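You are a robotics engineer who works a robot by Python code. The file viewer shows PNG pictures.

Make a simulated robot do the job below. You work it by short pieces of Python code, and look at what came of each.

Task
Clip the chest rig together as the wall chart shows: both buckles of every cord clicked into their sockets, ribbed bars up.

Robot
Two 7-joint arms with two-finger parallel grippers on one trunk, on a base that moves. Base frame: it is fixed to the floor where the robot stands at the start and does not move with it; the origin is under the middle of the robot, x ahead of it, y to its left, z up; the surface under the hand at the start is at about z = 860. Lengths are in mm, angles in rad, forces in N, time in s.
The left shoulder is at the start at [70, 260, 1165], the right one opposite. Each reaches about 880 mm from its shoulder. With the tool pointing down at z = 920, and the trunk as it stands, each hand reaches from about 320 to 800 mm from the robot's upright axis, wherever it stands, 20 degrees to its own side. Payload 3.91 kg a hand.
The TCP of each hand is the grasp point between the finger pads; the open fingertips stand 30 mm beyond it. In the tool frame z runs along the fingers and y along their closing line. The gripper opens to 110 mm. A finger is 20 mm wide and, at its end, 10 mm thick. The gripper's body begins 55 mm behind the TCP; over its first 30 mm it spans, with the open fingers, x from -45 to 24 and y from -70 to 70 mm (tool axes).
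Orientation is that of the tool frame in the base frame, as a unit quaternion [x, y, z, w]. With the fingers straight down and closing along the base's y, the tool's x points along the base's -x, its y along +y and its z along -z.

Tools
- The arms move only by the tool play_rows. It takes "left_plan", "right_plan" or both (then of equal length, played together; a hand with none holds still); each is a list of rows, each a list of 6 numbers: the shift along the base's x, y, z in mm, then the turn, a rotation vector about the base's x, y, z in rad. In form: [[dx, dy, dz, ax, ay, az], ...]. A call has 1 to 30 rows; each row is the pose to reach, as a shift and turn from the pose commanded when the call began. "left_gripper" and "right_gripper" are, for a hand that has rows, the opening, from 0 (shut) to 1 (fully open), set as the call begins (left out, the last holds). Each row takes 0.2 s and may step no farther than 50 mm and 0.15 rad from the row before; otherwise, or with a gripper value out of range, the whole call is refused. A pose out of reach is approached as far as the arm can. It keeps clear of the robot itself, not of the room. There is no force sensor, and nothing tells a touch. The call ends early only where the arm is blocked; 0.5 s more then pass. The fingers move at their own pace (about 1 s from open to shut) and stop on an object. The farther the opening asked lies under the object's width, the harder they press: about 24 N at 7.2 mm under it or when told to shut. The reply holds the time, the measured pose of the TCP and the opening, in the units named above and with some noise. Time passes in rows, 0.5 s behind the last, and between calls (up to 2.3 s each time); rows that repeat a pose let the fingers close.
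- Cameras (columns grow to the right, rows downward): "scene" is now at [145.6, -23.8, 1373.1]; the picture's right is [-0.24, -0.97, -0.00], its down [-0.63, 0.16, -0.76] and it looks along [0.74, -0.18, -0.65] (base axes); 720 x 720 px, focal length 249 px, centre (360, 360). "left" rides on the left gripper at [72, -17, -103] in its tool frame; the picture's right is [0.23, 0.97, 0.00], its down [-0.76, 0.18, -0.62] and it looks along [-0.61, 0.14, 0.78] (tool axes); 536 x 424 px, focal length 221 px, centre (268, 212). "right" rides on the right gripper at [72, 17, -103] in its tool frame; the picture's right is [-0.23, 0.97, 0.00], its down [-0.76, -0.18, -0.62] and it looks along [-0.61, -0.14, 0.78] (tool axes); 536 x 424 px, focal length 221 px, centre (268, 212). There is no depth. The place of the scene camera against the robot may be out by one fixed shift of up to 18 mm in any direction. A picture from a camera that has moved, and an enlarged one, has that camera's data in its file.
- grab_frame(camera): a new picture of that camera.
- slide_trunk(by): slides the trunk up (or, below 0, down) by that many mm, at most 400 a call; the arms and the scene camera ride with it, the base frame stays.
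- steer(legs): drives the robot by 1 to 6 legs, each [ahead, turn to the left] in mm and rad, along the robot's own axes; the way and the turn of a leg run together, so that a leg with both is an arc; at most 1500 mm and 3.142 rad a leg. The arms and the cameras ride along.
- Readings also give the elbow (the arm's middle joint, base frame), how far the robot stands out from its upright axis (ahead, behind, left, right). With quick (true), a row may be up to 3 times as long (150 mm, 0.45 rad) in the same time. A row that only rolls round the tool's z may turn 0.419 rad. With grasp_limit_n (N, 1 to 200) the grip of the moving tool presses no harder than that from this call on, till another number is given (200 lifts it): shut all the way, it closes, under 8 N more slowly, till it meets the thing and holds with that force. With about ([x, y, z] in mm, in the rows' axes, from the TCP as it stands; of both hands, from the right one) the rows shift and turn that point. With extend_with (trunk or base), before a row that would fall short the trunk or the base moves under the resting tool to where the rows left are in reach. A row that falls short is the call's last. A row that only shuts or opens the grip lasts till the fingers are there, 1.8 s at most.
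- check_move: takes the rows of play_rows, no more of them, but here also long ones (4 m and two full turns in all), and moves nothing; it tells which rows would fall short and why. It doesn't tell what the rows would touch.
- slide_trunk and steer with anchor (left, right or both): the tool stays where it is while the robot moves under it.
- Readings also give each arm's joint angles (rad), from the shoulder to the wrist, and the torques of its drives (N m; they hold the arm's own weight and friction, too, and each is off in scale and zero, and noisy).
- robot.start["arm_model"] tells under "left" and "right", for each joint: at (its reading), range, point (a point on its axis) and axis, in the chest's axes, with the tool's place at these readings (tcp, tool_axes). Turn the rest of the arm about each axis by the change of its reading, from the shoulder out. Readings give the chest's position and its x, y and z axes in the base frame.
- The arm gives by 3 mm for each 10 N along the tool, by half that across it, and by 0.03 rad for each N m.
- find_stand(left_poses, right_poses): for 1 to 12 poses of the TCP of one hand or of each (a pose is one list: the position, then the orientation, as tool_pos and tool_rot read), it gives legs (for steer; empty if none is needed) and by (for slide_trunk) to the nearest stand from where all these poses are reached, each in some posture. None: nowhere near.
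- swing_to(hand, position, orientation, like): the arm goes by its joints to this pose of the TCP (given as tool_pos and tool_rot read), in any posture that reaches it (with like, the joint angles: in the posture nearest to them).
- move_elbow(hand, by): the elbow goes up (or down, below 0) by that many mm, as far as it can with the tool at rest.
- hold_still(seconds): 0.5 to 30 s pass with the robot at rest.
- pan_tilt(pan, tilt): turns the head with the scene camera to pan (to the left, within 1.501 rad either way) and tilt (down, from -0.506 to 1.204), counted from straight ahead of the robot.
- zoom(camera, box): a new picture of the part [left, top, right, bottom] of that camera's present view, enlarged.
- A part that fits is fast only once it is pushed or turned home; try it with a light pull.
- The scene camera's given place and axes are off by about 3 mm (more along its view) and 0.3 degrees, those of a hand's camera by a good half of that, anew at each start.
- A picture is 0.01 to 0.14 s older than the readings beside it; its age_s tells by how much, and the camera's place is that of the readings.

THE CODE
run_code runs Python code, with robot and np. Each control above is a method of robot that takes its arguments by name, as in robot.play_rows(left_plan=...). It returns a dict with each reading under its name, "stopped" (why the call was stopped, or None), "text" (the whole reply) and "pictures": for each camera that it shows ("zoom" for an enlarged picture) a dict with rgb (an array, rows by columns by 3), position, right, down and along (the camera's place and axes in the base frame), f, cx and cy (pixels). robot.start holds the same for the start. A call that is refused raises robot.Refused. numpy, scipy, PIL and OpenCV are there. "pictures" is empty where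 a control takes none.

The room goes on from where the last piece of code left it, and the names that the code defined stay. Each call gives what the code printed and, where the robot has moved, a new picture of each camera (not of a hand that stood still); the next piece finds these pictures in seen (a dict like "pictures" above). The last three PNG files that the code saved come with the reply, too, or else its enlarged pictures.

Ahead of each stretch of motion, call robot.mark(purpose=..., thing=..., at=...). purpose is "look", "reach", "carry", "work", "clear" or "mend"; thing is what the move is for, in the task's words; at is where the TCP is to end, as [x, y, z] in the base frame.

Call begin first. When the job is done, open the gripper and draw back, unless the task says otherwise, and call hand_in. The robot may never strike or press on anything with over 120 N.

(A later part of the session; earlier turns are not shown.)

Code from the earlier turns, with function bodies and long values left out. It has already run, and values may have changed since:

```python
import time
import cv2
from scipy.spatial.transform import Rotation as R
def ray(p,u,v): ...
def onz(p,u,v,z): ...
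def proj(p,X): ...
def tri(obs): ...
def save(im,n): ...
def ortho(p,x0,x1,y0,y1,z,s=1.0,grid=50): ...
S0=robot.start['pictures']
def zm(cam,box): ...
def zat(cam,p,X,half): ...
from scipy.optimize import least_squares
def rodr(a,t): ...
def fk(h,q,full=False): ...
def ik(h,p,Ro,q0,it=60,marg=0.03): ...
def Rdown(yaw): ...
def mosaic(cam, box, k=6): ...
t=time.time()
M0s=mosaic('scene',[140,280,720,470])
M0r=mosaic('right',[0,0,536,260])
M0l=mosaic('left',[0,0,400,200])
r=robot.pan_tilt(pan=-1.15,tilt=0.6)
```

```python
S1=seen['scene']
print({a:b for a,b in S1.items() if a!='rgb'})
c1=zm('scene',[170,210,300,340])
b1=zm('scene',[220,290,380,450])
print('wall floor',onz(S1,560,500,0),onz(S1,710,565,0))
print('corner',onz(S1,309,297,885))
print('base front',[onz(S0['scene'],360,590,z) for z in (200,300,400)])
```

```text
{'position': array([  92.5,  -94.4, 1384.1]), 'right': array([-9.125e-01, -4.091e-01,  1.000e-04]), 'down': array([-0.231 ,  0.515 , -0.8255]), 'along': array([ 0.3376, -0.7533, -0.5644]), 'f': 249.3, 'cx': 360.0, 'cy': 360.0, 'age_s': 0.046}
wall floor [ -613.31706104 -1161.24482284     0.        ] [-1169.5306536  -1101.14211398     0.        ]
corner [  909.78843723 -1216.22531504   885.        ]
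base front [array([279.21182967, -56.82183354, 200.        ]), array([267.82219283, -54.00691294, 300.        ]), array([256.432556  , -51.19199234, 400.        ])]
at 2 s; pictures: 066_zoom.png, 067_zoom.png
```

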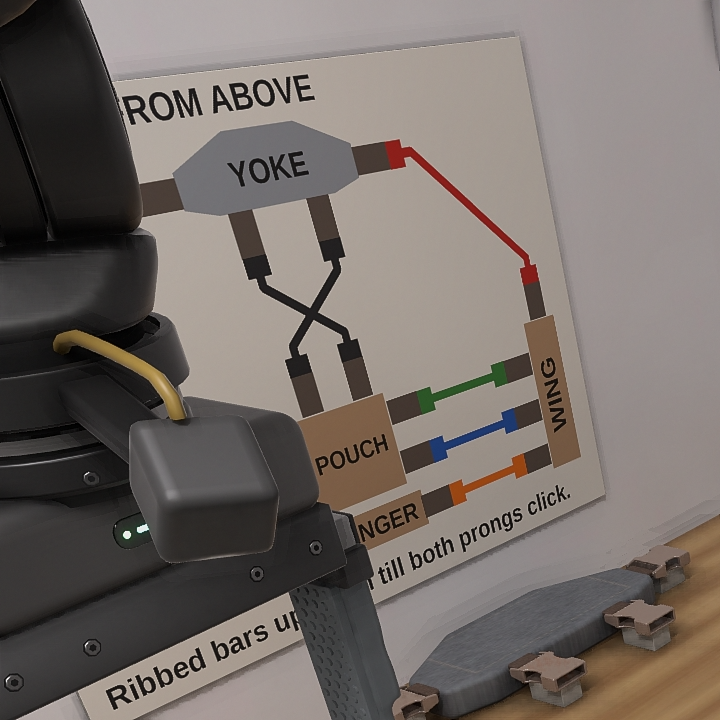

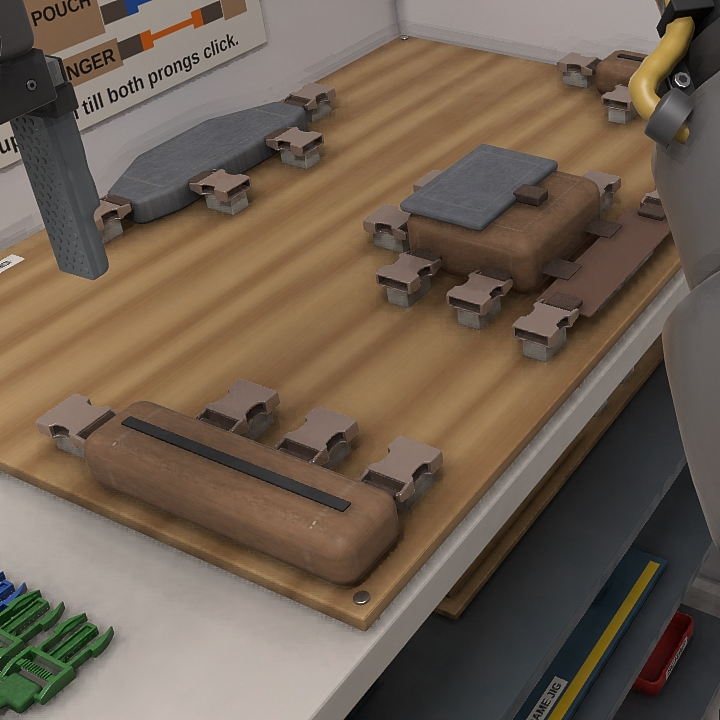

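```python
ST=dict(robot.start)
def pose(r=None,h='left'):
    r=r or ST
    return np.array(r[h+'_tool_pos'],float),R.from_quat(r[h+'_tool_rot']).as_matrix()
def T2W(X,r=None):
    p,Ro=pose(r);return np.asarray(X,float)@Ro.T+p
def W2T(X,r=None):
    p,Ro=pose(r);return (np.asarray(X,float)-p)@Ro
def draw(p,lines,col=(255,255,0),im=None):
    im=np.ascontiguousarray(p['rgb']).copy() if im is None else im
    for L in lines:
        uv=proj(p,np.array(L,float))-0.5
        cv2.polylines(im,[np.round(uv*16).astype(np.int32)],False,col,1,cv2.LINE_AA,4)
    return im
def fingerlines(w,r=None):
    Ls=[]
    for s in (1,-1):
        y=s*w/2
        Ls.append(T2W([[10,y,0],[10,y,30],[-10,y,30],[-10,y,0]],r))
        Ls.append(T2W([[10,y,30],[10,y+s*10,30],[10,y+s*10,0]],r))
    return Ls
L0=S0['left']
print(W2T(L0['position']),pose()[1].T@L0['along'])
ims=[]
for s in (1,-1):
    p=zat('left',L0,T2W([3,s*58,18]),45)
    ims.append(draw(p,fingerlines(110.2)))
save(np.hstack(ims),'o1.png')
pan=zm('scene',[110,260,270,420])
save(pan['rgb'],'o2.png')
```

```text
[  72.19289001  -17.40710999 -103.60998578] [-0.60553547  0.14356453  0.78272707]
at 2 s; pictures: o1.png, o2.png
```

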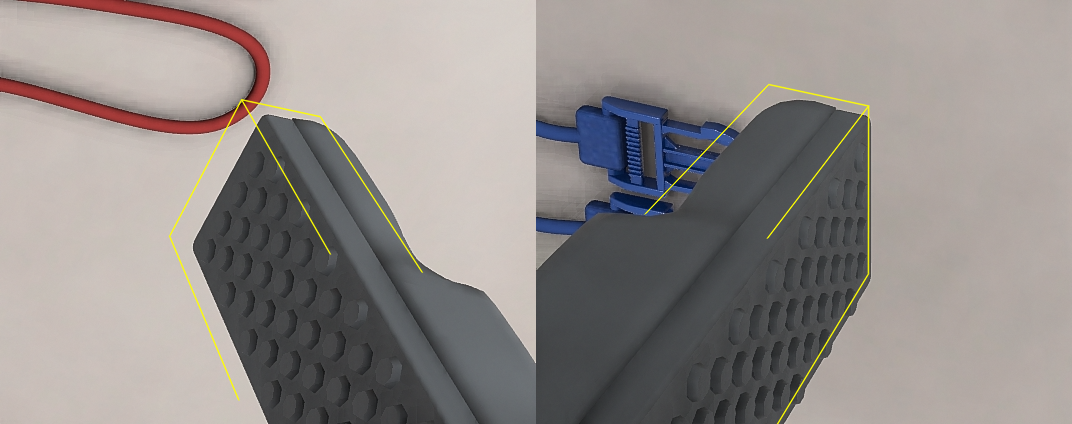

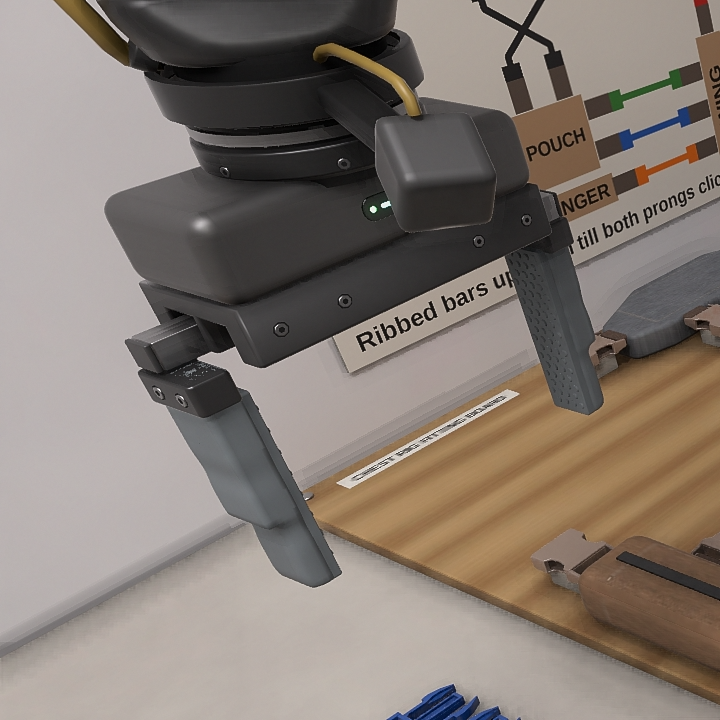

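```python
def Rpsi(psi): return R.from_euler('z',psi).as_matrix()@np.diag([1.,-1,-1])
def getpsi(Ro): return np.arctan2(Ro[1,0],Ro[0,0])
def wrap(a): return (a+np.pi)%(2*np.pi)-np.pi
def upd(r):
    global ST
    ST=dict(ST); ST.update({k:v for k,v in r.items() if k not in('pictures','text')})
    return r
def show(r=None):
    r=r or ST
    p,Ro=pose(r)
    tilt=(R.from_matrix(Rpsi(getpsi(Ro)).T@Ro)).as_rotvec()
    print('t',r.get('clock'),'tcp',p,'psi %.3f'%getpsi(Ro),'tilt',np.round(tilt[:2],4),'w',r['left_grip_width'],'stopped',r.get('stopped'))
    print('   q',r['left_joint angles'],'tq',r['left_joint torques'],'base',r['robot x, y, heading'],'elbow',r['left_elbow'])
def mkrows(wps,v=40,w=0.13,blend=40,ease=True,nmin=2,tilt=None):
    # wps: [x,y,z,dpsi] with dpsi counted from the present heading of the tool
    p0,R0=pose();psi0=getpsi(R0)
    P=[np.r_[p0,0.]]+[np.array(a,float) for a in wps]
    sc=np.array([1,1,1,v/w])
    pts=[P[0]]
    for i in range(1,len(P)-1):
        a,b,c=P[i-1],P[i],P[i+1]
        la=np.linalg.norm((b-a)*sc);lc=np.linalg.norm((c-b)*sc)
        bl=blend[i-1] if hasattr(blend,'__len__') else blend
        fa=min(bl/max(la,1e-6),.5);fc=min(bl/max(lc,1e-6),.5)
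        A=b+(a-b)*fa;C=b+(c-b)*fc
        for t in np.linspace(0,1,12): pts.append((1-t)**2*A+2*t*(1-t)*b+t*t*C)
    pts.append(P[-1]);pts=np.array(pts)
    d=np.diff(pts,axis=0)
    T=np.r_[0,np.cumsum(np.maximum(np.maximum(np.linalg.norm(d[:,:3],axis=1)/v,np.abs(d[:,3])/w),1e-9))]
    tot=T[-1]
    n=max(nmin,int(np.ceil(tot))+(2 if ease and tot>2 else 0))
    wt=np.ones(n)
    if ease and n>=5: wt[0]=wt[-1]=.3;wt[1]=wt[-2]=.7
    s=np.cumsum(wt)/wt.sum()*tot
    Q=np.stack([np.interp(s,T,pts[:,k]) for k in range(4)],1)
    Rt=Rpsi(psi0) if tilt is None else Rpsi(psi0)@R.from_rotvec([tilt[0],tilt[1],0]).as_matrix()
    corr=R.from_matrix(Rt@R0.T).as_rotvec()
    return [(q[:3]-p0,R.from_euler('z',q[3])*R.from_rotvec(corr*min(1,(i+1)/min(n,6) if tilt is None else (i+1)/n))) for i,q in enumerate(Q)]
def tolist(rows,base=None):
    out=[]
    for p,r_ in rows:
        if base is not None: p=p-base[0];r_=r_*base[1].inv()
        out.append([float(x) for x in np.r_[p,r_.as_rotvec()]])
    return out
def chk(rows):
    L=tolist(rows)
    if len(L)>30: L=[L[int(i)] for i in np.linspace(0,len(L)-1,30)]
    t=robot.check_move(left_plan=L)['text'];print(t);return t
def play(rows,grip=None,**kw):
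    base=None
    for i in range(0,len(rows),30):
        k=dict(kw)
        if grip is not None and i==0:k['left_gripper']=float(np.clip(grip/110.,0,1))
        r=upd(robot.play_rows(left_plan=tolist(rows[i:i+30],base),**k))
        if r['stopped']: print('STOPPED',r['stopped']);break
        base=rows[min(i+29,len(rows)-1)]
    show();return r
def dpsi(psi,sign=0):
    d=wrap(psi-getpsi(pose()[1]))
    if sign>0 and d<0:d+=2*np.pi
    if sign<0 and d>0:d-=2*np.pi
    return d
d=dpsi(-0.045,-1)
rows=mkrows([[482,-66,950,d]],w=0.145)
print(len(rows),d);chk(rows)
```

```text
24 -3.1865946535897933
left hand would fall short: row 23 (row 23: joint 5, 7 at its end (1 is at the shoulder); short by 7.0 mm and 3.264 rad; another posture of the arm reaches the last pose; with extend_with the robot looks for a place from which the rows are in reach)
at 2 s; pictures: scene
```

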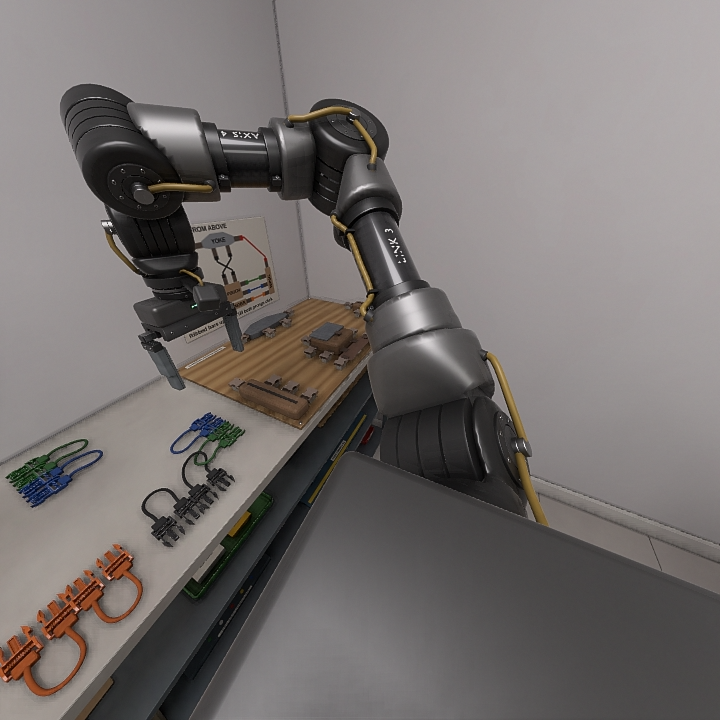

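```python
def tolist(rows,base=None):
    out=[];prev=np.zeros(3)
    for p,r_ in rows:
        if base is not None: p=p-base[0];r_=r_*base[1].inv()
        v=r_.as_rotvec();n=np.linalg.norm(v)
        if n>1e-6:
            alt=v*(1-2*np.pi/n)
            if np.linalg.norm(alt-prev)<np.linalg.norm(v-prev): v=alt
        prev=v
        out.append([float(x) for x in np.r_[p,v]])
    return out
chk(rows)
print(np.round(tolist(rows)[::4],3))
save(np.zeros((8,8,3)),'o1.png')
```

```text
every row is in reach
[[-1.37900e+00 -2.84600e+00 -3.91500e+00  0.00000e+00  0.00000e+00
  -4.30000e-02]
 [-1.83820e+01 -3.79450e+01 -5.22000e+01  2.00000e-03  1.00000e-03
  -5.79000e-01]
 [-3.67640e+01 -7.58910e+01 -1.04400e+02  3.00000e-03  1.00000e-03
  -1.15900e+00]
 [-5.51450e+01 -1.13836e+02 -1.56600e+02  3.00000e-03 -0.00000e+00
  -1.73800e+00]
 [-7.35270e+01 -1.51782e+02 -2.08800e+02  3.00000e-03 -1.00000e-03
  -2.31800e+00]
 [-9.19090e+01 -1.89727e+02 -2.61000e+02  3.00000e-03 -3.00000e-03
  -2.89700e+00]]
at 2 s; pictures: scene, o1.png
```

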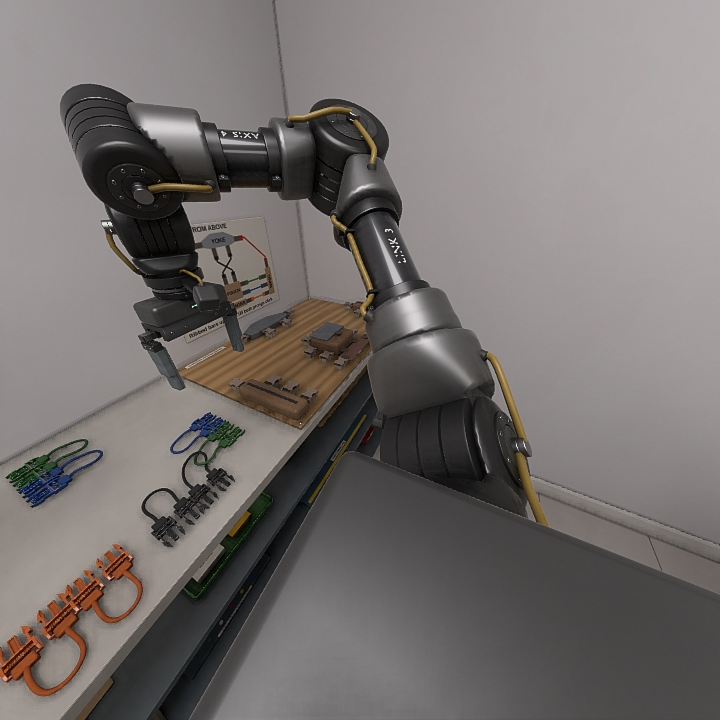

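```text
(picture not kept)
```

```python
robot.mark(purpose='reach',thing='first buckle of an orange cord',at=[482,-66,891])
upd(robot.pan_tilt(pan=0.55,tilt=0.72))
r=play(rows,grip=29)
print(r['pictures'].keys())
```

```text
t 8.9 tcp [481.1 -66.7 950.4] psi -0.040 tilt [-0.    -0.002] w 29.0 stopped None
   q [2.061, -0.246, -2.128, 1.532, -0.901, 0.497, 0.201] tq [23.79, 7.49, 3.32, -5.31, -0.27, -0.44, -0.12] base [-1.3, -2.2, 0.004] elbow [394.4, 141.4, 1319.8]
dict_keys([])
at 9 s; pictures: scene, left
```

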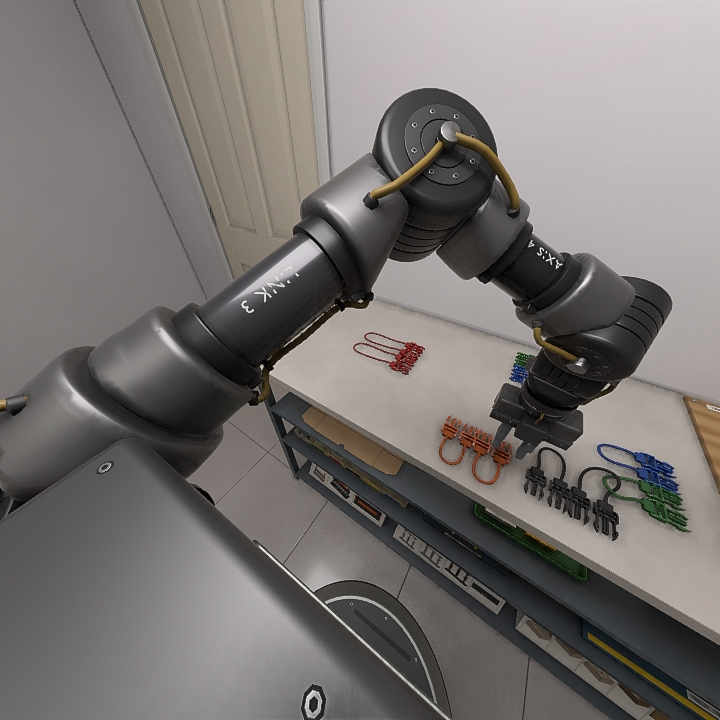

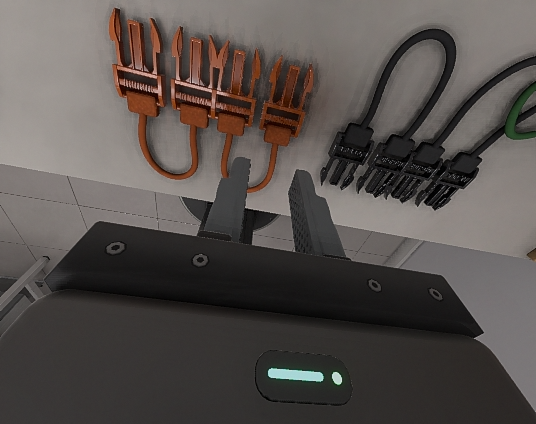

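```python
L1=seen['left'];ST1=dict(ST)
print(W2T(L1['position']),pose()[1].T@L1['along'],pose()[1].T@L1['right'])
a1=zm('left',[225,50,345,145])
a2=zm('left',[215,140,335,235])
a3=zm('left',[100,0,260,126.6])
save(ortho(a1,470,555,-100,-10,870,9,10),'o1.png')
save(cv2.resize(draw(a2,fingerlines(29)),None,fx=2,fy=2,interpolation=cv2.INTER_CUBIC),'o2.png')
save(cv2.resize(a1['rgb'],None,fx=2,fy=2,interpolation=cv2.INTER_CUBIC),'o3.png')
```

```text
[  71.84543728  -17.69090875 -102.44454544] [-0.60642797  0.13989056  0.78271953] [ 2.24543813e-01  9.74501124e-01 -3.09943813e-04]
at 9 s; pictures: o1.png, o2.png, o3.png
```

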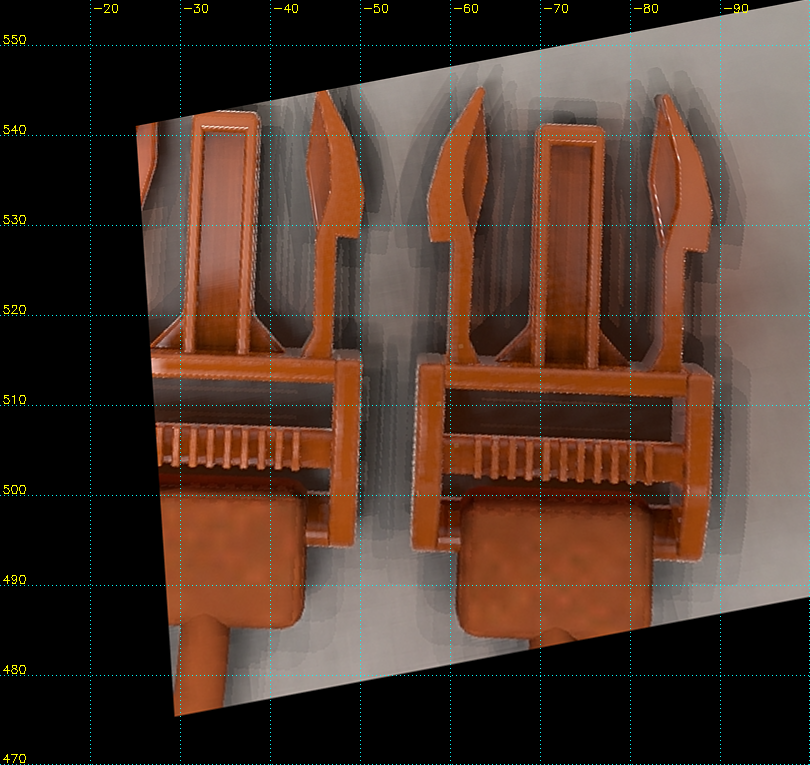

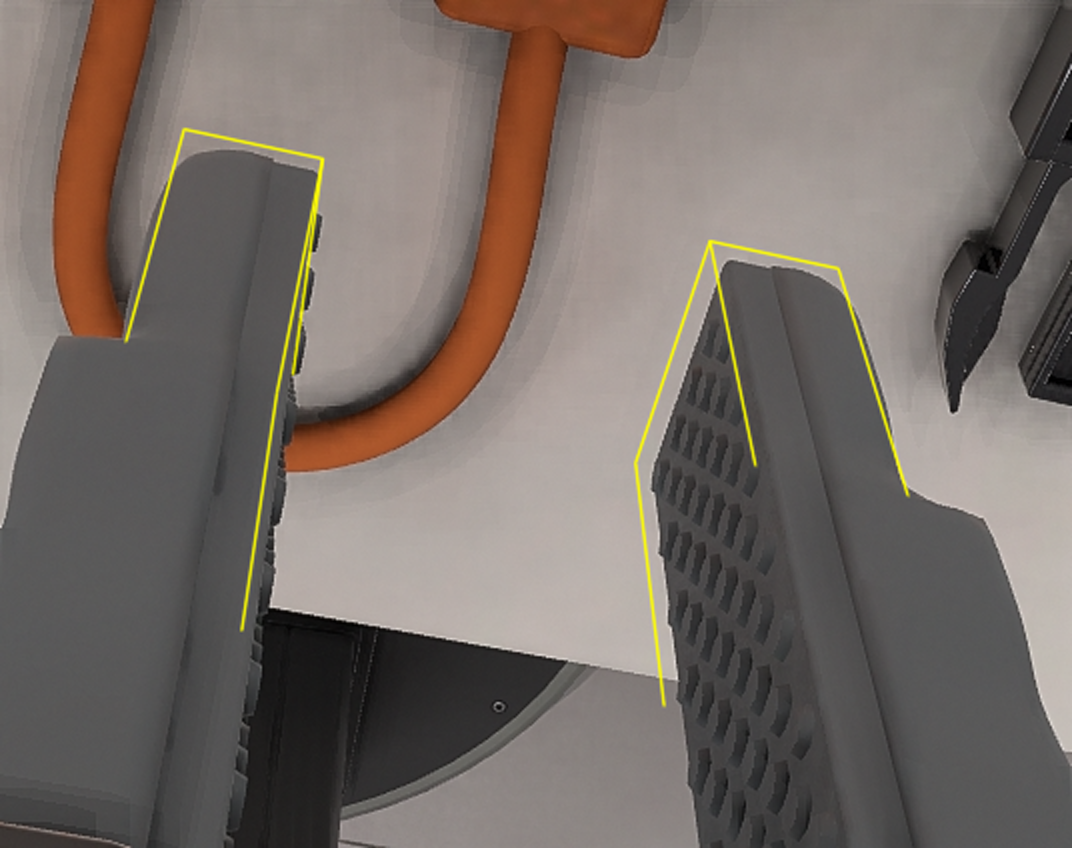

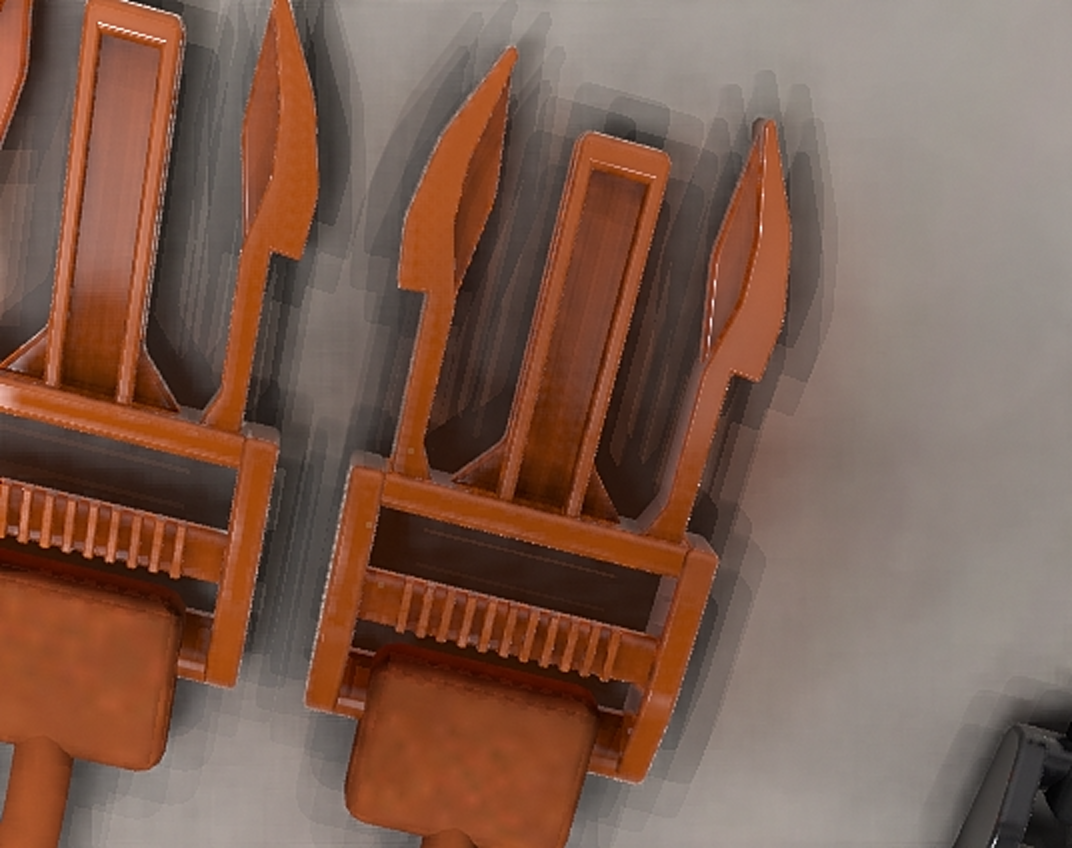

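```python
np.set_printoptions(suppress=True,precision=3,linewidth=150)
def camR(p): 
    M=np.stack([p['right'],p['down'],p['along']],1);U,_,Vt=np.linalg.svd(M);return U@Vt
al=np.array([-0.606,0.1415,0.7827]);ri=np.array([0.2268,0.974,0]);al/=np.linalg.norm(al);ri-=al*(ri@al);ri/=np.linalg.norm(ri)
CR=np.stack([ri,np.cross(al,ri),al],1);CT=np.array([72,-17.5,-103.])
def toolof(p):
    Rt=camR(p)@CR.T
    return np.array(p.get('pos0',p['position']))-Rt@CT,Rt
def intool(p,dl=None):
    q=dict(p);q['position']=CT+(DL if dl is None else dl);q['right'],q['down'],q['along']=CR.T;return q
obs=[]
for s,fr,re in ((1,(262,114),(192,245)),(-1,(335,113),(335,277))):
    u,v=proj(L0,T2W([3,s*58,18],robot.start));hy=45*424/536;k=536/90
    p=dict(f=221.1*k,cx=(268-(u-45))*k,cy=(212-(v-hy))*k)
    obs+=[(p,fr,1,s,110.2),(p,re,-1,s,110.2)]
obs+=[(a2,(361,130),1,1,29),(a2,(326.5,239),-1,1,29),(a2,(159.5,86),1,-1,29)]
def res(x):
    return np.concatenate([proj(intool(p,x[:3]),[fx*x[3],s*(w/2+x[4]),30])-uv for p,uv,fx,s,w in obs])
o=least_squares(res,[0,0,0,10,0.5]);print(o.x,res(o.x))
print(toolof(L1),pose())
```

```text
[ 0.044 -0.96   1.331  9.646  0.697] [ 0.797 -0.879 -0.804  0.087 -0.439  2.693 -0.614  1.783  1.674 -1.154 -0.654 -3.591  0.296 -0.688]
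(array([480.906, -66.315, 949.851]), array([[ 0.999, -0.043, -0.002],
       [-0.043, -0.999,  0.   ],
       [-0.002,  0.   , -1.   ]])) (array([481.1, -66.7, 950.4]), array([[ 0.999, -0.04 , -0.002],
       [-0.04 , -0.999,  0.   ],
       [-0.002,  0.   , -1.   ]]))
at 9 s; pictures: none, as the robot has not moved
```

```python
DL=o.x[:3].copy()
def fixL(p):
    if 'pos0' in p: return p
    q=dict(p);pt,Rt=toolof(p);q['pos0']=np.array(p['position']);q['position']=pt+Rt@(CT+DL)
    q['right'],q['down'],q['along']=camR(p).T
    return q
# plug model: u ahead from the shoulder, v to the left, h above its mid plane
def mir(L): return [[a,-b,c] for a,b,c in L]
PR=[[30.8,10.3,2.9],[25.7,13.1,2.9],[21,15,2.9],[17.7,15.7,2.9],[13.8,15.6,2.9],[13.8,12.9,2.9],[2,12.9,2.9]]
FS=[[0,16.2,4.5],[-12,16.2,4.5],[-21,16.2,2.0],[-21,13.3,2.0]]
FI=[[-2.7,13.3,4.5],[-12,13.3,4.5]]
PLUG=[PR,mir(PR),FS,mir(FS),FI,mir(FI),[[6,3.8,2.9],[27,3.8,2.9],[27,-3.8,2.9],[6,-3.8,2.9]],[[0,16.2,4.5],[0,-16.2,4.5]],[[-2.7,13.3,4.5],[-2.7,-13.3,4.5]],
      [[-21,10.8,2.5],[-28.5,10.8,2.5]],[[-21,-10.8,2.5],[-28.5,-10.8,2.5]],[[-30,9,2.5],[-30,3.5,2.5]],[[-30,-9,2.5],[-30,-3.5,2.5]]]
def xf(L,s):
    # s = x,y,z,psi,pitch(up),roll
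    s=np.r_[s,np.zeros(6-len(s))]
    M=R.from_euler('ZYX',[s[3],-s[4],s[5]]).as_matrix()
    return np.asarray(L,float)@M.T+s[:3]
def samples(model,step=1.0):
    A=[];T=[]
    for L in model:
        L=np.array(L,float)
        for a,b in zip(L[:-1],L[1:]):
            n=max(1,int(np.linalg.norm(b-a)/step));t=(b-a)/np.linalg.norm(b-a)
            for i in range(n):A.append(a+(b-a)*(i+.5)/n);T.append(t)
    return np.array(A),np.array(T)
from scipy.optimize import minimize
def grads(p,sig):
    g=cv2.GaussianBlur(np.log(p['rgb'].astype(np.float32)+25),(0,0),max(sig,0.6))
    return cv2.Sobel(g,cv2.CV_32F,1,0,ksize=3)*sig,cv2.Sobel(g,cv2.CV_32F,0,1,ksize=3)*sig
def escore(p,G,A,T,s):
    uv=proj(p,xf(A,s));t=proj(p,xf(A+T*.3,s))-uv;t/=np.linalg.norm(t,axis=1)[:,None]+1e-9
    u=(uv[:,0]-.5).astype(np.float32)[None];v=(uv[:,1]-.5).astype(np.float32)[None]
    gx=cv2.remap(G[0],u,v,cv2.INTER_LINEAR)[0];gy=cv2.remap(G[1],u,v,cv2.INTER_LINEAR)[0]
    n=np.linalg.norm(-gx*t[:,1:2]+gy*t[:,0:1],axis=1);a=np.linalg.norm(gx*t[:,0:1]+gy*t[:,1:2],axis=1)
    return np.mean(np.sqrt(n+.02)-.5*np.sqrt(a+.02))
def fit(ps,model,s0,free=(0,1,3),rng=(6,6,0.12),verbose=True):
    if isinstance(ps,dict):ps=[ps]
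    A,T=samples(model);s=np.r_[np.array(s0,float),np.zeros(6-len(s0))]
    sc=[p['f']/max(1,(s[:3]-p['position'])@p['along']) for p in ps]
    def F(Gs,s):return sum(escore(p,G,A,T,s) for p,G in zip(ps,Gs))/len(ps)
    starts=[s]
    if rng is not None:
        Gs=[grads(p,0.6*k) for p,k in zip(ps,sc)];c=[]
        A2,T2=A[::2],T[::2]
        for da in np.arange(-rng[2],rng[2]+1e-6,0.05):
            for dx in np.arange(-rng[0],rng[0]+.1,1.25):
                for dy in np.arange(-rng[1],rng[1]+.1,1.25):
                    t=s+[dx,dy,0,da,0,0];c.append((sum(escore(p,G,A2,T2,t) for p,G in zip(ps,Gs)),t))
        c.sort(key=lambda a:-a[0]);starts=[a[1] for a in c[:5]]
    free=list(free);un=np.array([1,1,1.5,.03,.04,.05])[free]
    for sg in (0.4,0.2):
        Gs=[grads(p,max(sg*k,0.8)) for p,k in zip(ps,sc)];out=[]
        for s in starts:
            def f(x):
                t=s.copy();t[free]+=x*un;return -F(Gs,t)
            o=minimize(f,np.zeros(len(free)),method='Nelder-Mead',options=dict(initial_simplex=np.vstack([np.zeros(len(free)),np.eye(len(free))*sg*1.5]),xatol=.02,fatol=1e-5))
            t=s.copy();t[free]+=o.x*un;out.append((-o.fun,t))
        out.sort(key=lambda a:-a[0]);starts=[out[0][1]]
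    if verbose:print('fit',np.round(starts[0],3),'score %.3f'%out[0][0])
    return starts[0]
def over(p,items,k=1.5):
    q=dict(p);q['rgb']=cv2.resize(np.ascontiguousarray(p['rgb']),None,fx=k,fy=k,interpolation=cv2.INTER_CUBIC)
    for n in('f','cx','cy'):q[n]=p[n]*k
    im=q['rgb'].copy()
    for model,s in items: im=draw(q,[xf(L,s) for L in model] if s is not None else model,(0,255,255) if s is not None else (255,255,0),im)
    return im
a1=fixL(a1);a3=fixL(a3)
sA=fit(a1,PLUG,[514,-72,864.5,-0.04])
sAz=fit(a1,PLUG,sA,free=(0,1,2,3),rng=None)
s4=fit(a3,PLUG,[518.5,37,864.5,-0.04])
for M in (M0r,fixL(M0l)):
    for s in (sA,s4): fit(M,PLUG,s,rng=(6,6,0.05))
save(over(a1,[(PLUG,sA)],2),'o1.png');save(over(a3,[(PLUG,s4)],2),'o2.png')
```

```text
fit [514.194 -71.841 864.5    -0.033   0.      0.   ] score 0.960
fit [514.418 -71.674 865.774  -0.034   0.      0.   ] score 0.970
fit [518.261  35.683 864.5    -0.059   0.      0.   ] score 0.965
fit [512.096 -68.501 864.5    -0.067   0.      0.   ] score 0.891
fit [516.261  39.57  864.5    -0.072   0.      0.   ] score 0.993
fit [515.161 -70.196 864.5    -0.034   0.      0.   ] score 0.632
fit [519.249  37.458 864.5    -0.039   0.      0.   ] score 0.836
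at 9 s; pictures: o1.png, o2.png
```

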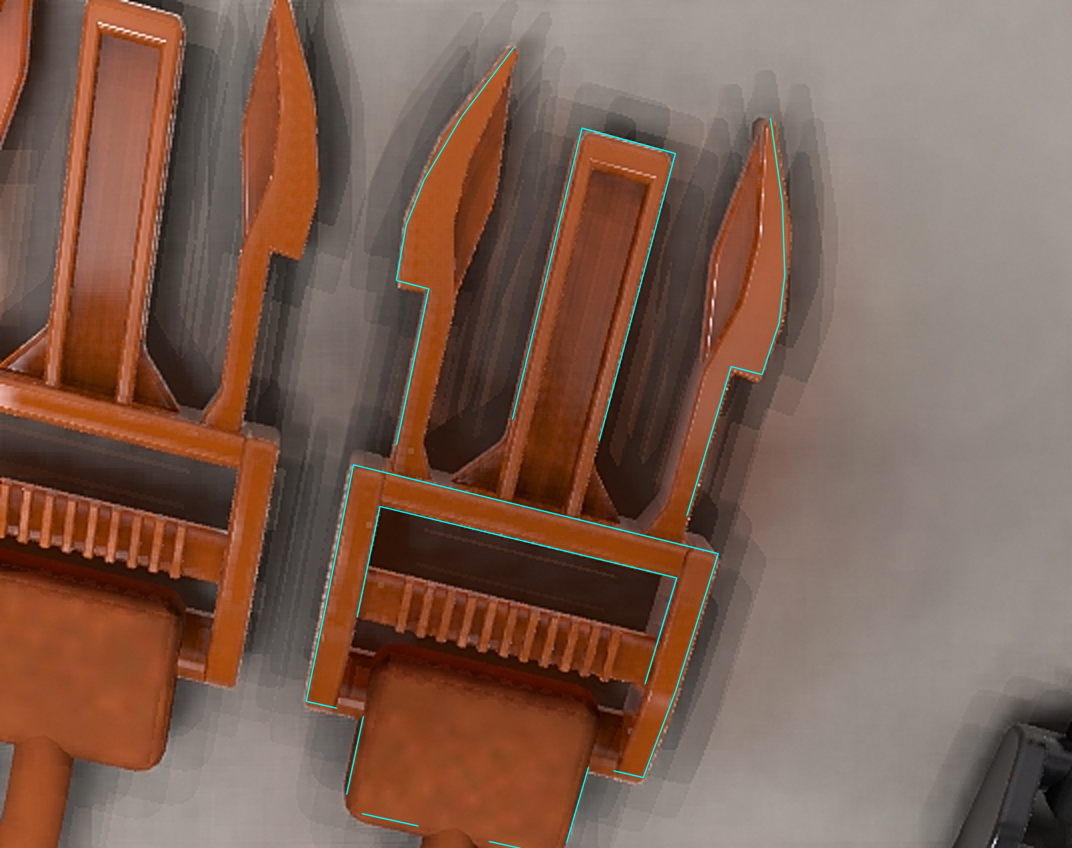

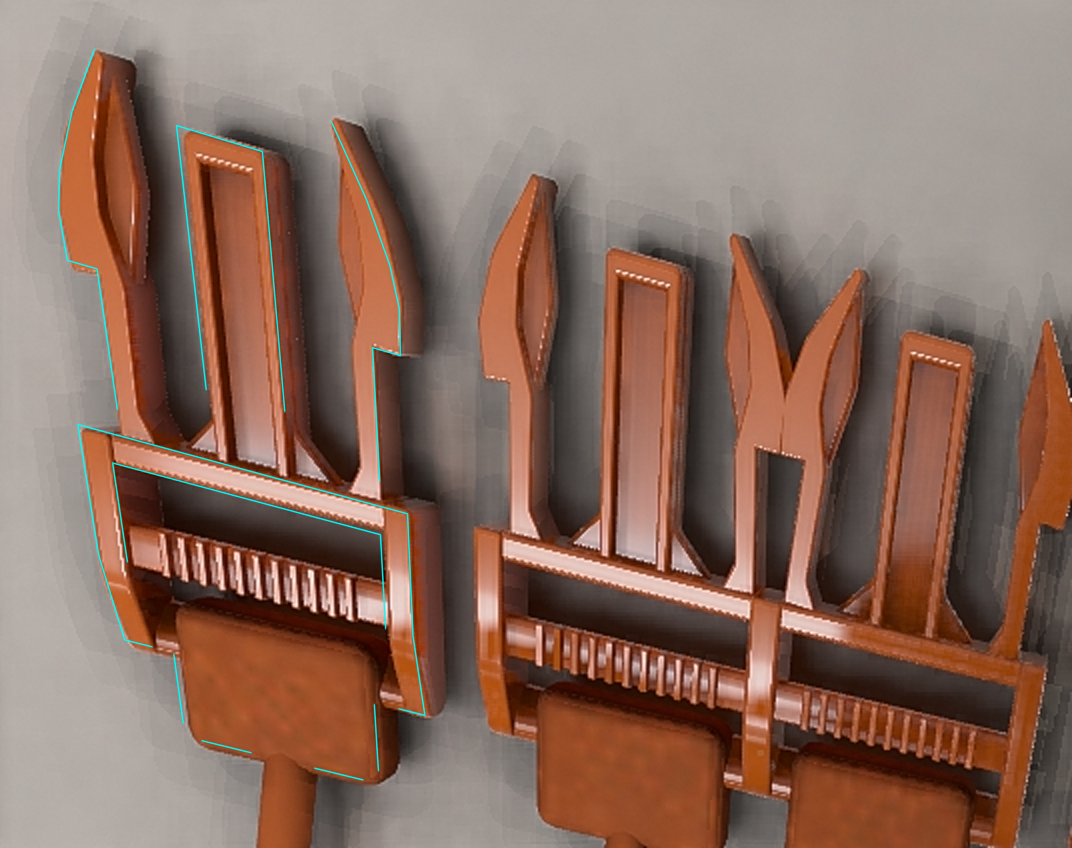

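```python
def sync(p):
    pt,Rt=toolof(p);ST['left_tool_pos']=np.round(pt,2);ST['left_tool_rot']=R.from_matrix(Rt).as_quat()
def lookL():
    p=fixL(robot.grab_frame(camera='left')['pictures']['left']);sync(p);return p
def zL(X,half=60,p=None):
    return fixL(zat('left',p or LP,X,half))
def uv(psi): return np.array([np.cos(psi),np.sin(psi),0]),np.array([-np.sin(psi),np.cos(psi),0])
sync(a1)
psi=-0.04;U,V=uv(psi)
G=sA[:3]-32.3*U;G[2]=891
rows=mkrows([[G[0],G[1],915,dpsi(psi)],[G[0],G[1],891,dpsi(psi)]],v=12,blend=10)
r=play(rows)
LP=lookL();print(G,pose()[0])
b1=zL(T2W([30,0,25]),75)
sA2=fit(b1,PLUG,sA,rng=(3,3,0.05))
print('in tool',W2T(sA2[:3]))
save(over(b1,[(PLUG,sA2),(fingerlines(29),None)],2),'o1.png')
```

```text
t 10.6 tcp [483.3 -73.1 892. ] psi -0.038 tilt [-0.002 -0.002] w 29.0 stopped None
   q [1.887, -0.258, -2.096, 1.464, -0.991, 0.365, 0.138] tq [23.56, 4.69, 3.76, -5.06, -0.36, -0.43, -0.06] base [-1.3, -2.2, 0.004] elbow [419.2, 137.0, 1259.4]
[481.92  -70.549 891.   ] [482.7  -71.44 891.67]
fit [515.119 -71.131 864.5    -0.033   0.      0.   ] score 0.941
in tool [32.393 -1.661 27.152]
at 11 s; pictures: scene, left, o1.png
```

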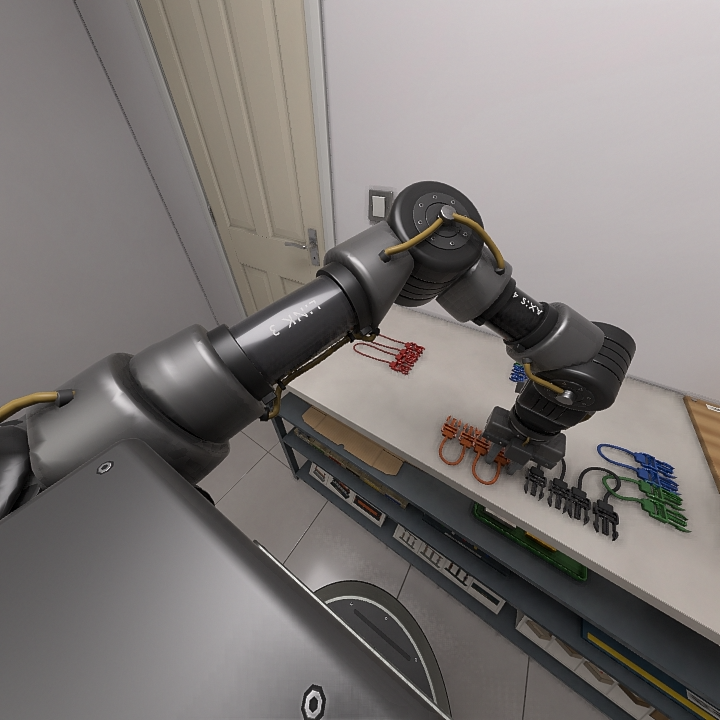

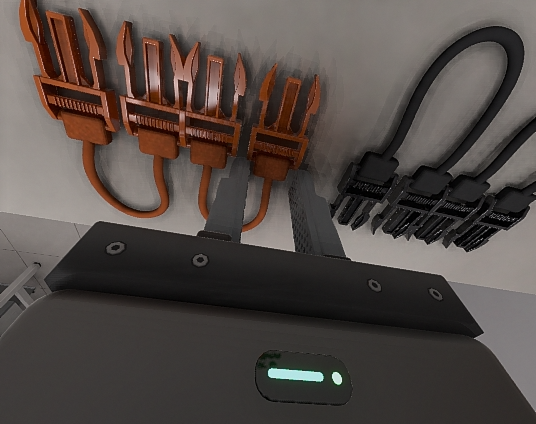

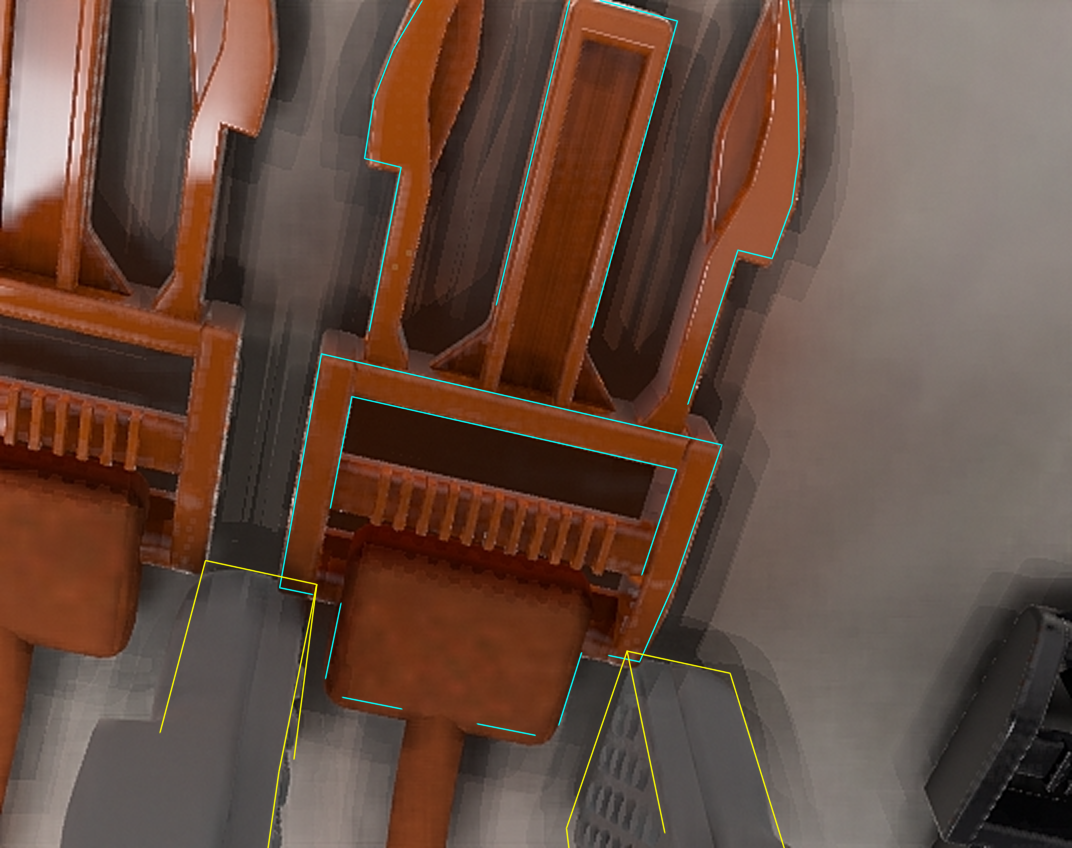

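```python
def grip(w,**kw):
    r=upd(robot.play_rows(left_plan=[[0,0,0,0,0,0]],left_gripper=float(np.clip(w/110.,0,1)),**kw));show();return r
grip(0)
LP=lookL()
b2=zL(T2W([32,0,25]),85)
g0=fit(intool(b2),[ [[a,-b,-c] for a,b,c in L] for L in PLUG],[32.4,0,27.2,0],rng=(2.5,2.5,0.05))
robot.mark(purpose='carry',thing='orange cord',at=[470,-80,1100])
p0=pose()[0]
r=play(mkrows([[p0[0]-12,p0[1]-8,p0[2]+60,0]],v=15))
LP=lookL()
b3=zL(T2W([32,0,25]),85)
PLT=[ [[a,-b,-c] for a,b,c in L] for L in PLUG]
g1=fit(intool(b3),PLT,g0,free=(0,1,2,3,4),rng=(2.5,2.5,0.05))
save(np.hstack([over(intool(b2),[(PLT,g0)],1.4),over(intool(b3),[(PLT,g1)],1.4)]),'o1.png')
sz=zm('scene',[430,390,550,510]);save(sz['rgb'],'o2.png')
```

```text
t 11.1 tcp [483.5 -73.4 891.9] psi -0.038 tilt [-0.002 -0.002] w 21.2 stopped None
   q [1.887, -0.258, -2.096, 1.463, -0.991, 0.365, 0.136] tq [23.59, 4.91, 3.54, -4.91, -0.34, -0.32, -0.13] base [-1.3, -2.2, 0.004] elbow [419.2, 137.0, 1259.4]
fit [32.896 -0.81  27.2   -0.032  0.     0.   ] score 0.951
t 12.8 tcp [470.1 -79.9 950.3] psi -0.038 tilt [-0.002 -0.002] w 21.0 stopped None
   q [1.997, -0.243, -2.004, 1.511, -1.051, 0.442, 0.169] tq [23.16, 5.58, 3.96, -5.52, -0.42, -0.28, -0.21] base [-1.3, -2.2, 0.004] elbow [402.8, 141.7, 1302.6]
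fit [33.107 -0.908 26.165 -0.03   0.038  0.   ] score 1.182
at 13 s; pictures: scene, left, o1.png, o2.png
```

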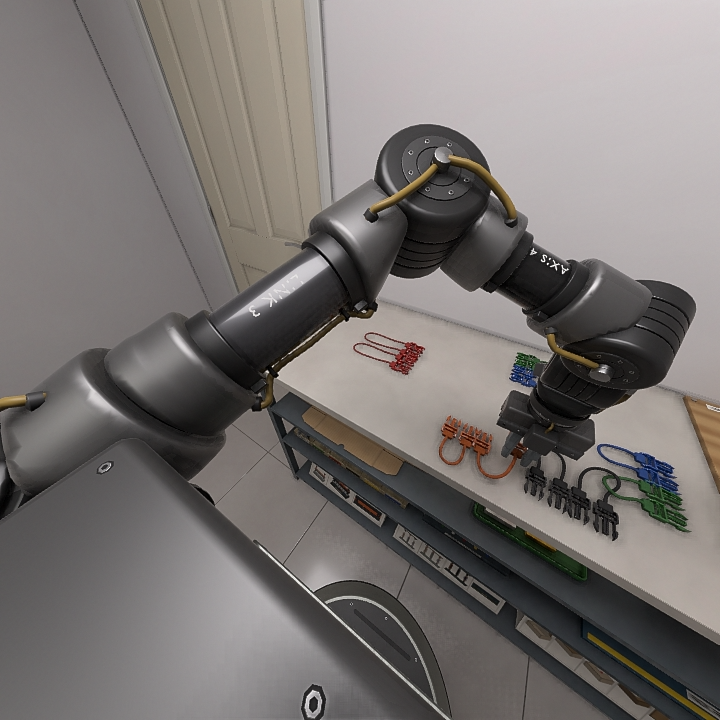

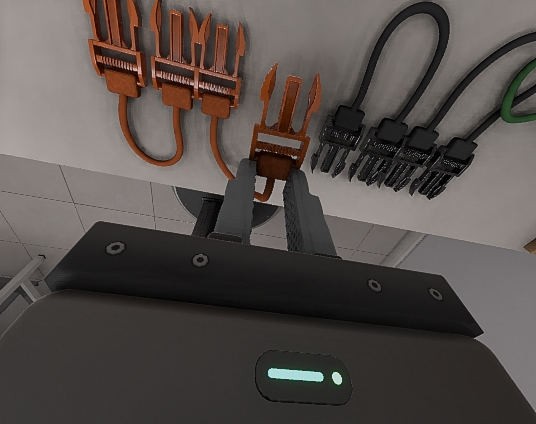

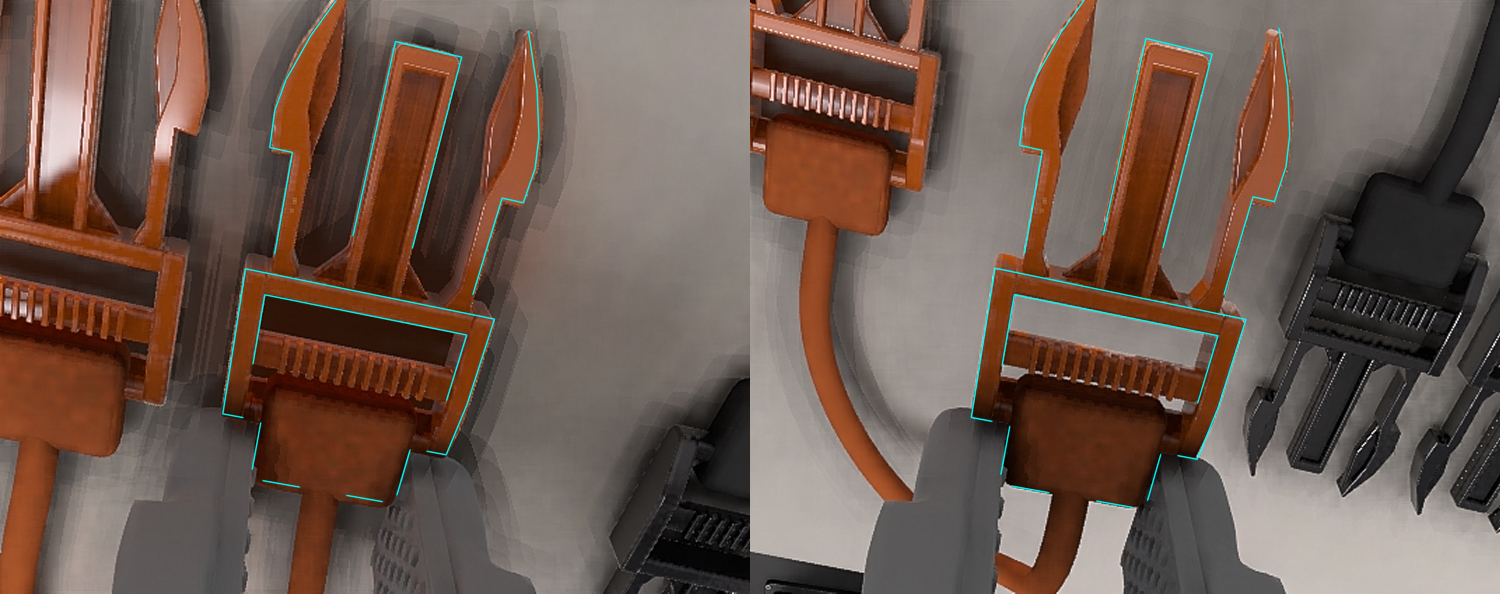

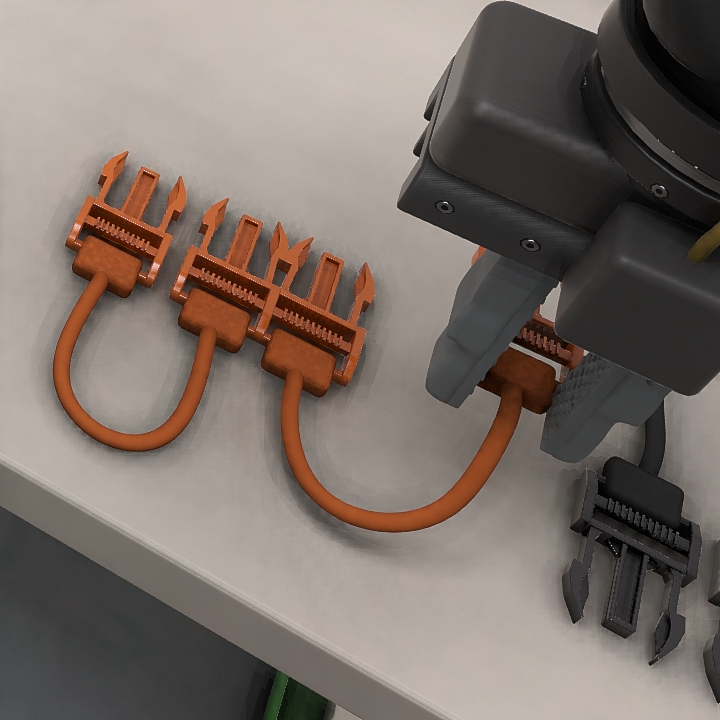

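```python
p0=pose()[0]
r=play(mkrows([[475,-70,1020,-0.9]],v=15))
LP=lookL()
sz=zm('scene',[430,380,550,500]);save(sz['rgb'],'o2.png')
```

```text
t 15.1 tcp [ 473.8  -69.  1019.5] psi -0.938 tilt [0.003 0.005] w 21.0 stopped None
   q [2.217, -0.229, -2.087, 1.552, -0.894, 0.632, -0.674] tq [22.11, 7.94, 2.99, -7.1, -0.35, -0.3, -0.17] base [-1.3, -2.2, 0.004] elbow [370.0, 151.5, 1368.4]
at 15 s; pictures: scene, left, o2.png
```

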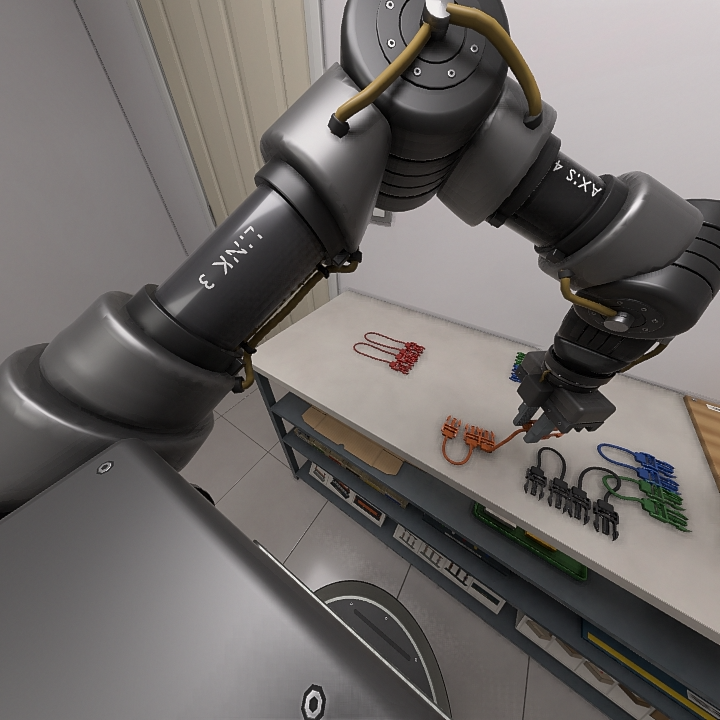

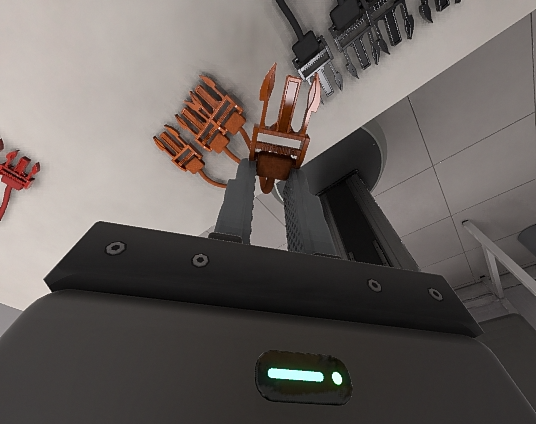

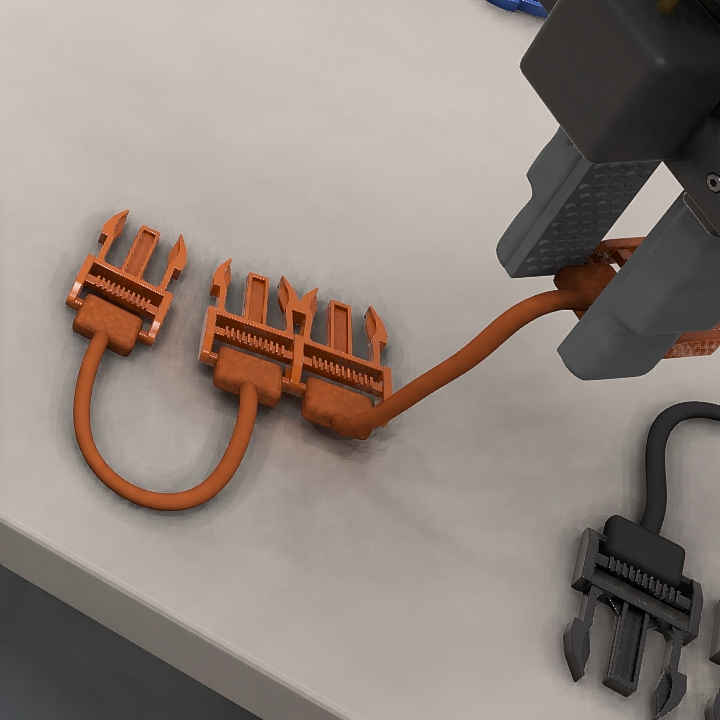

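```python
c2=zm('left',[165,65,265,144])
save(cv2.resize(c2['rgb'],None,fx=2,fy=2,interpolation=cv2.INTER_CUBIC),'o1.png')
sz=zm('scene',[455,410,505,460]);save(sz['rgb'],'o2.png')
```

```text
at 15 s; pictures: o1.png, o2.png
```

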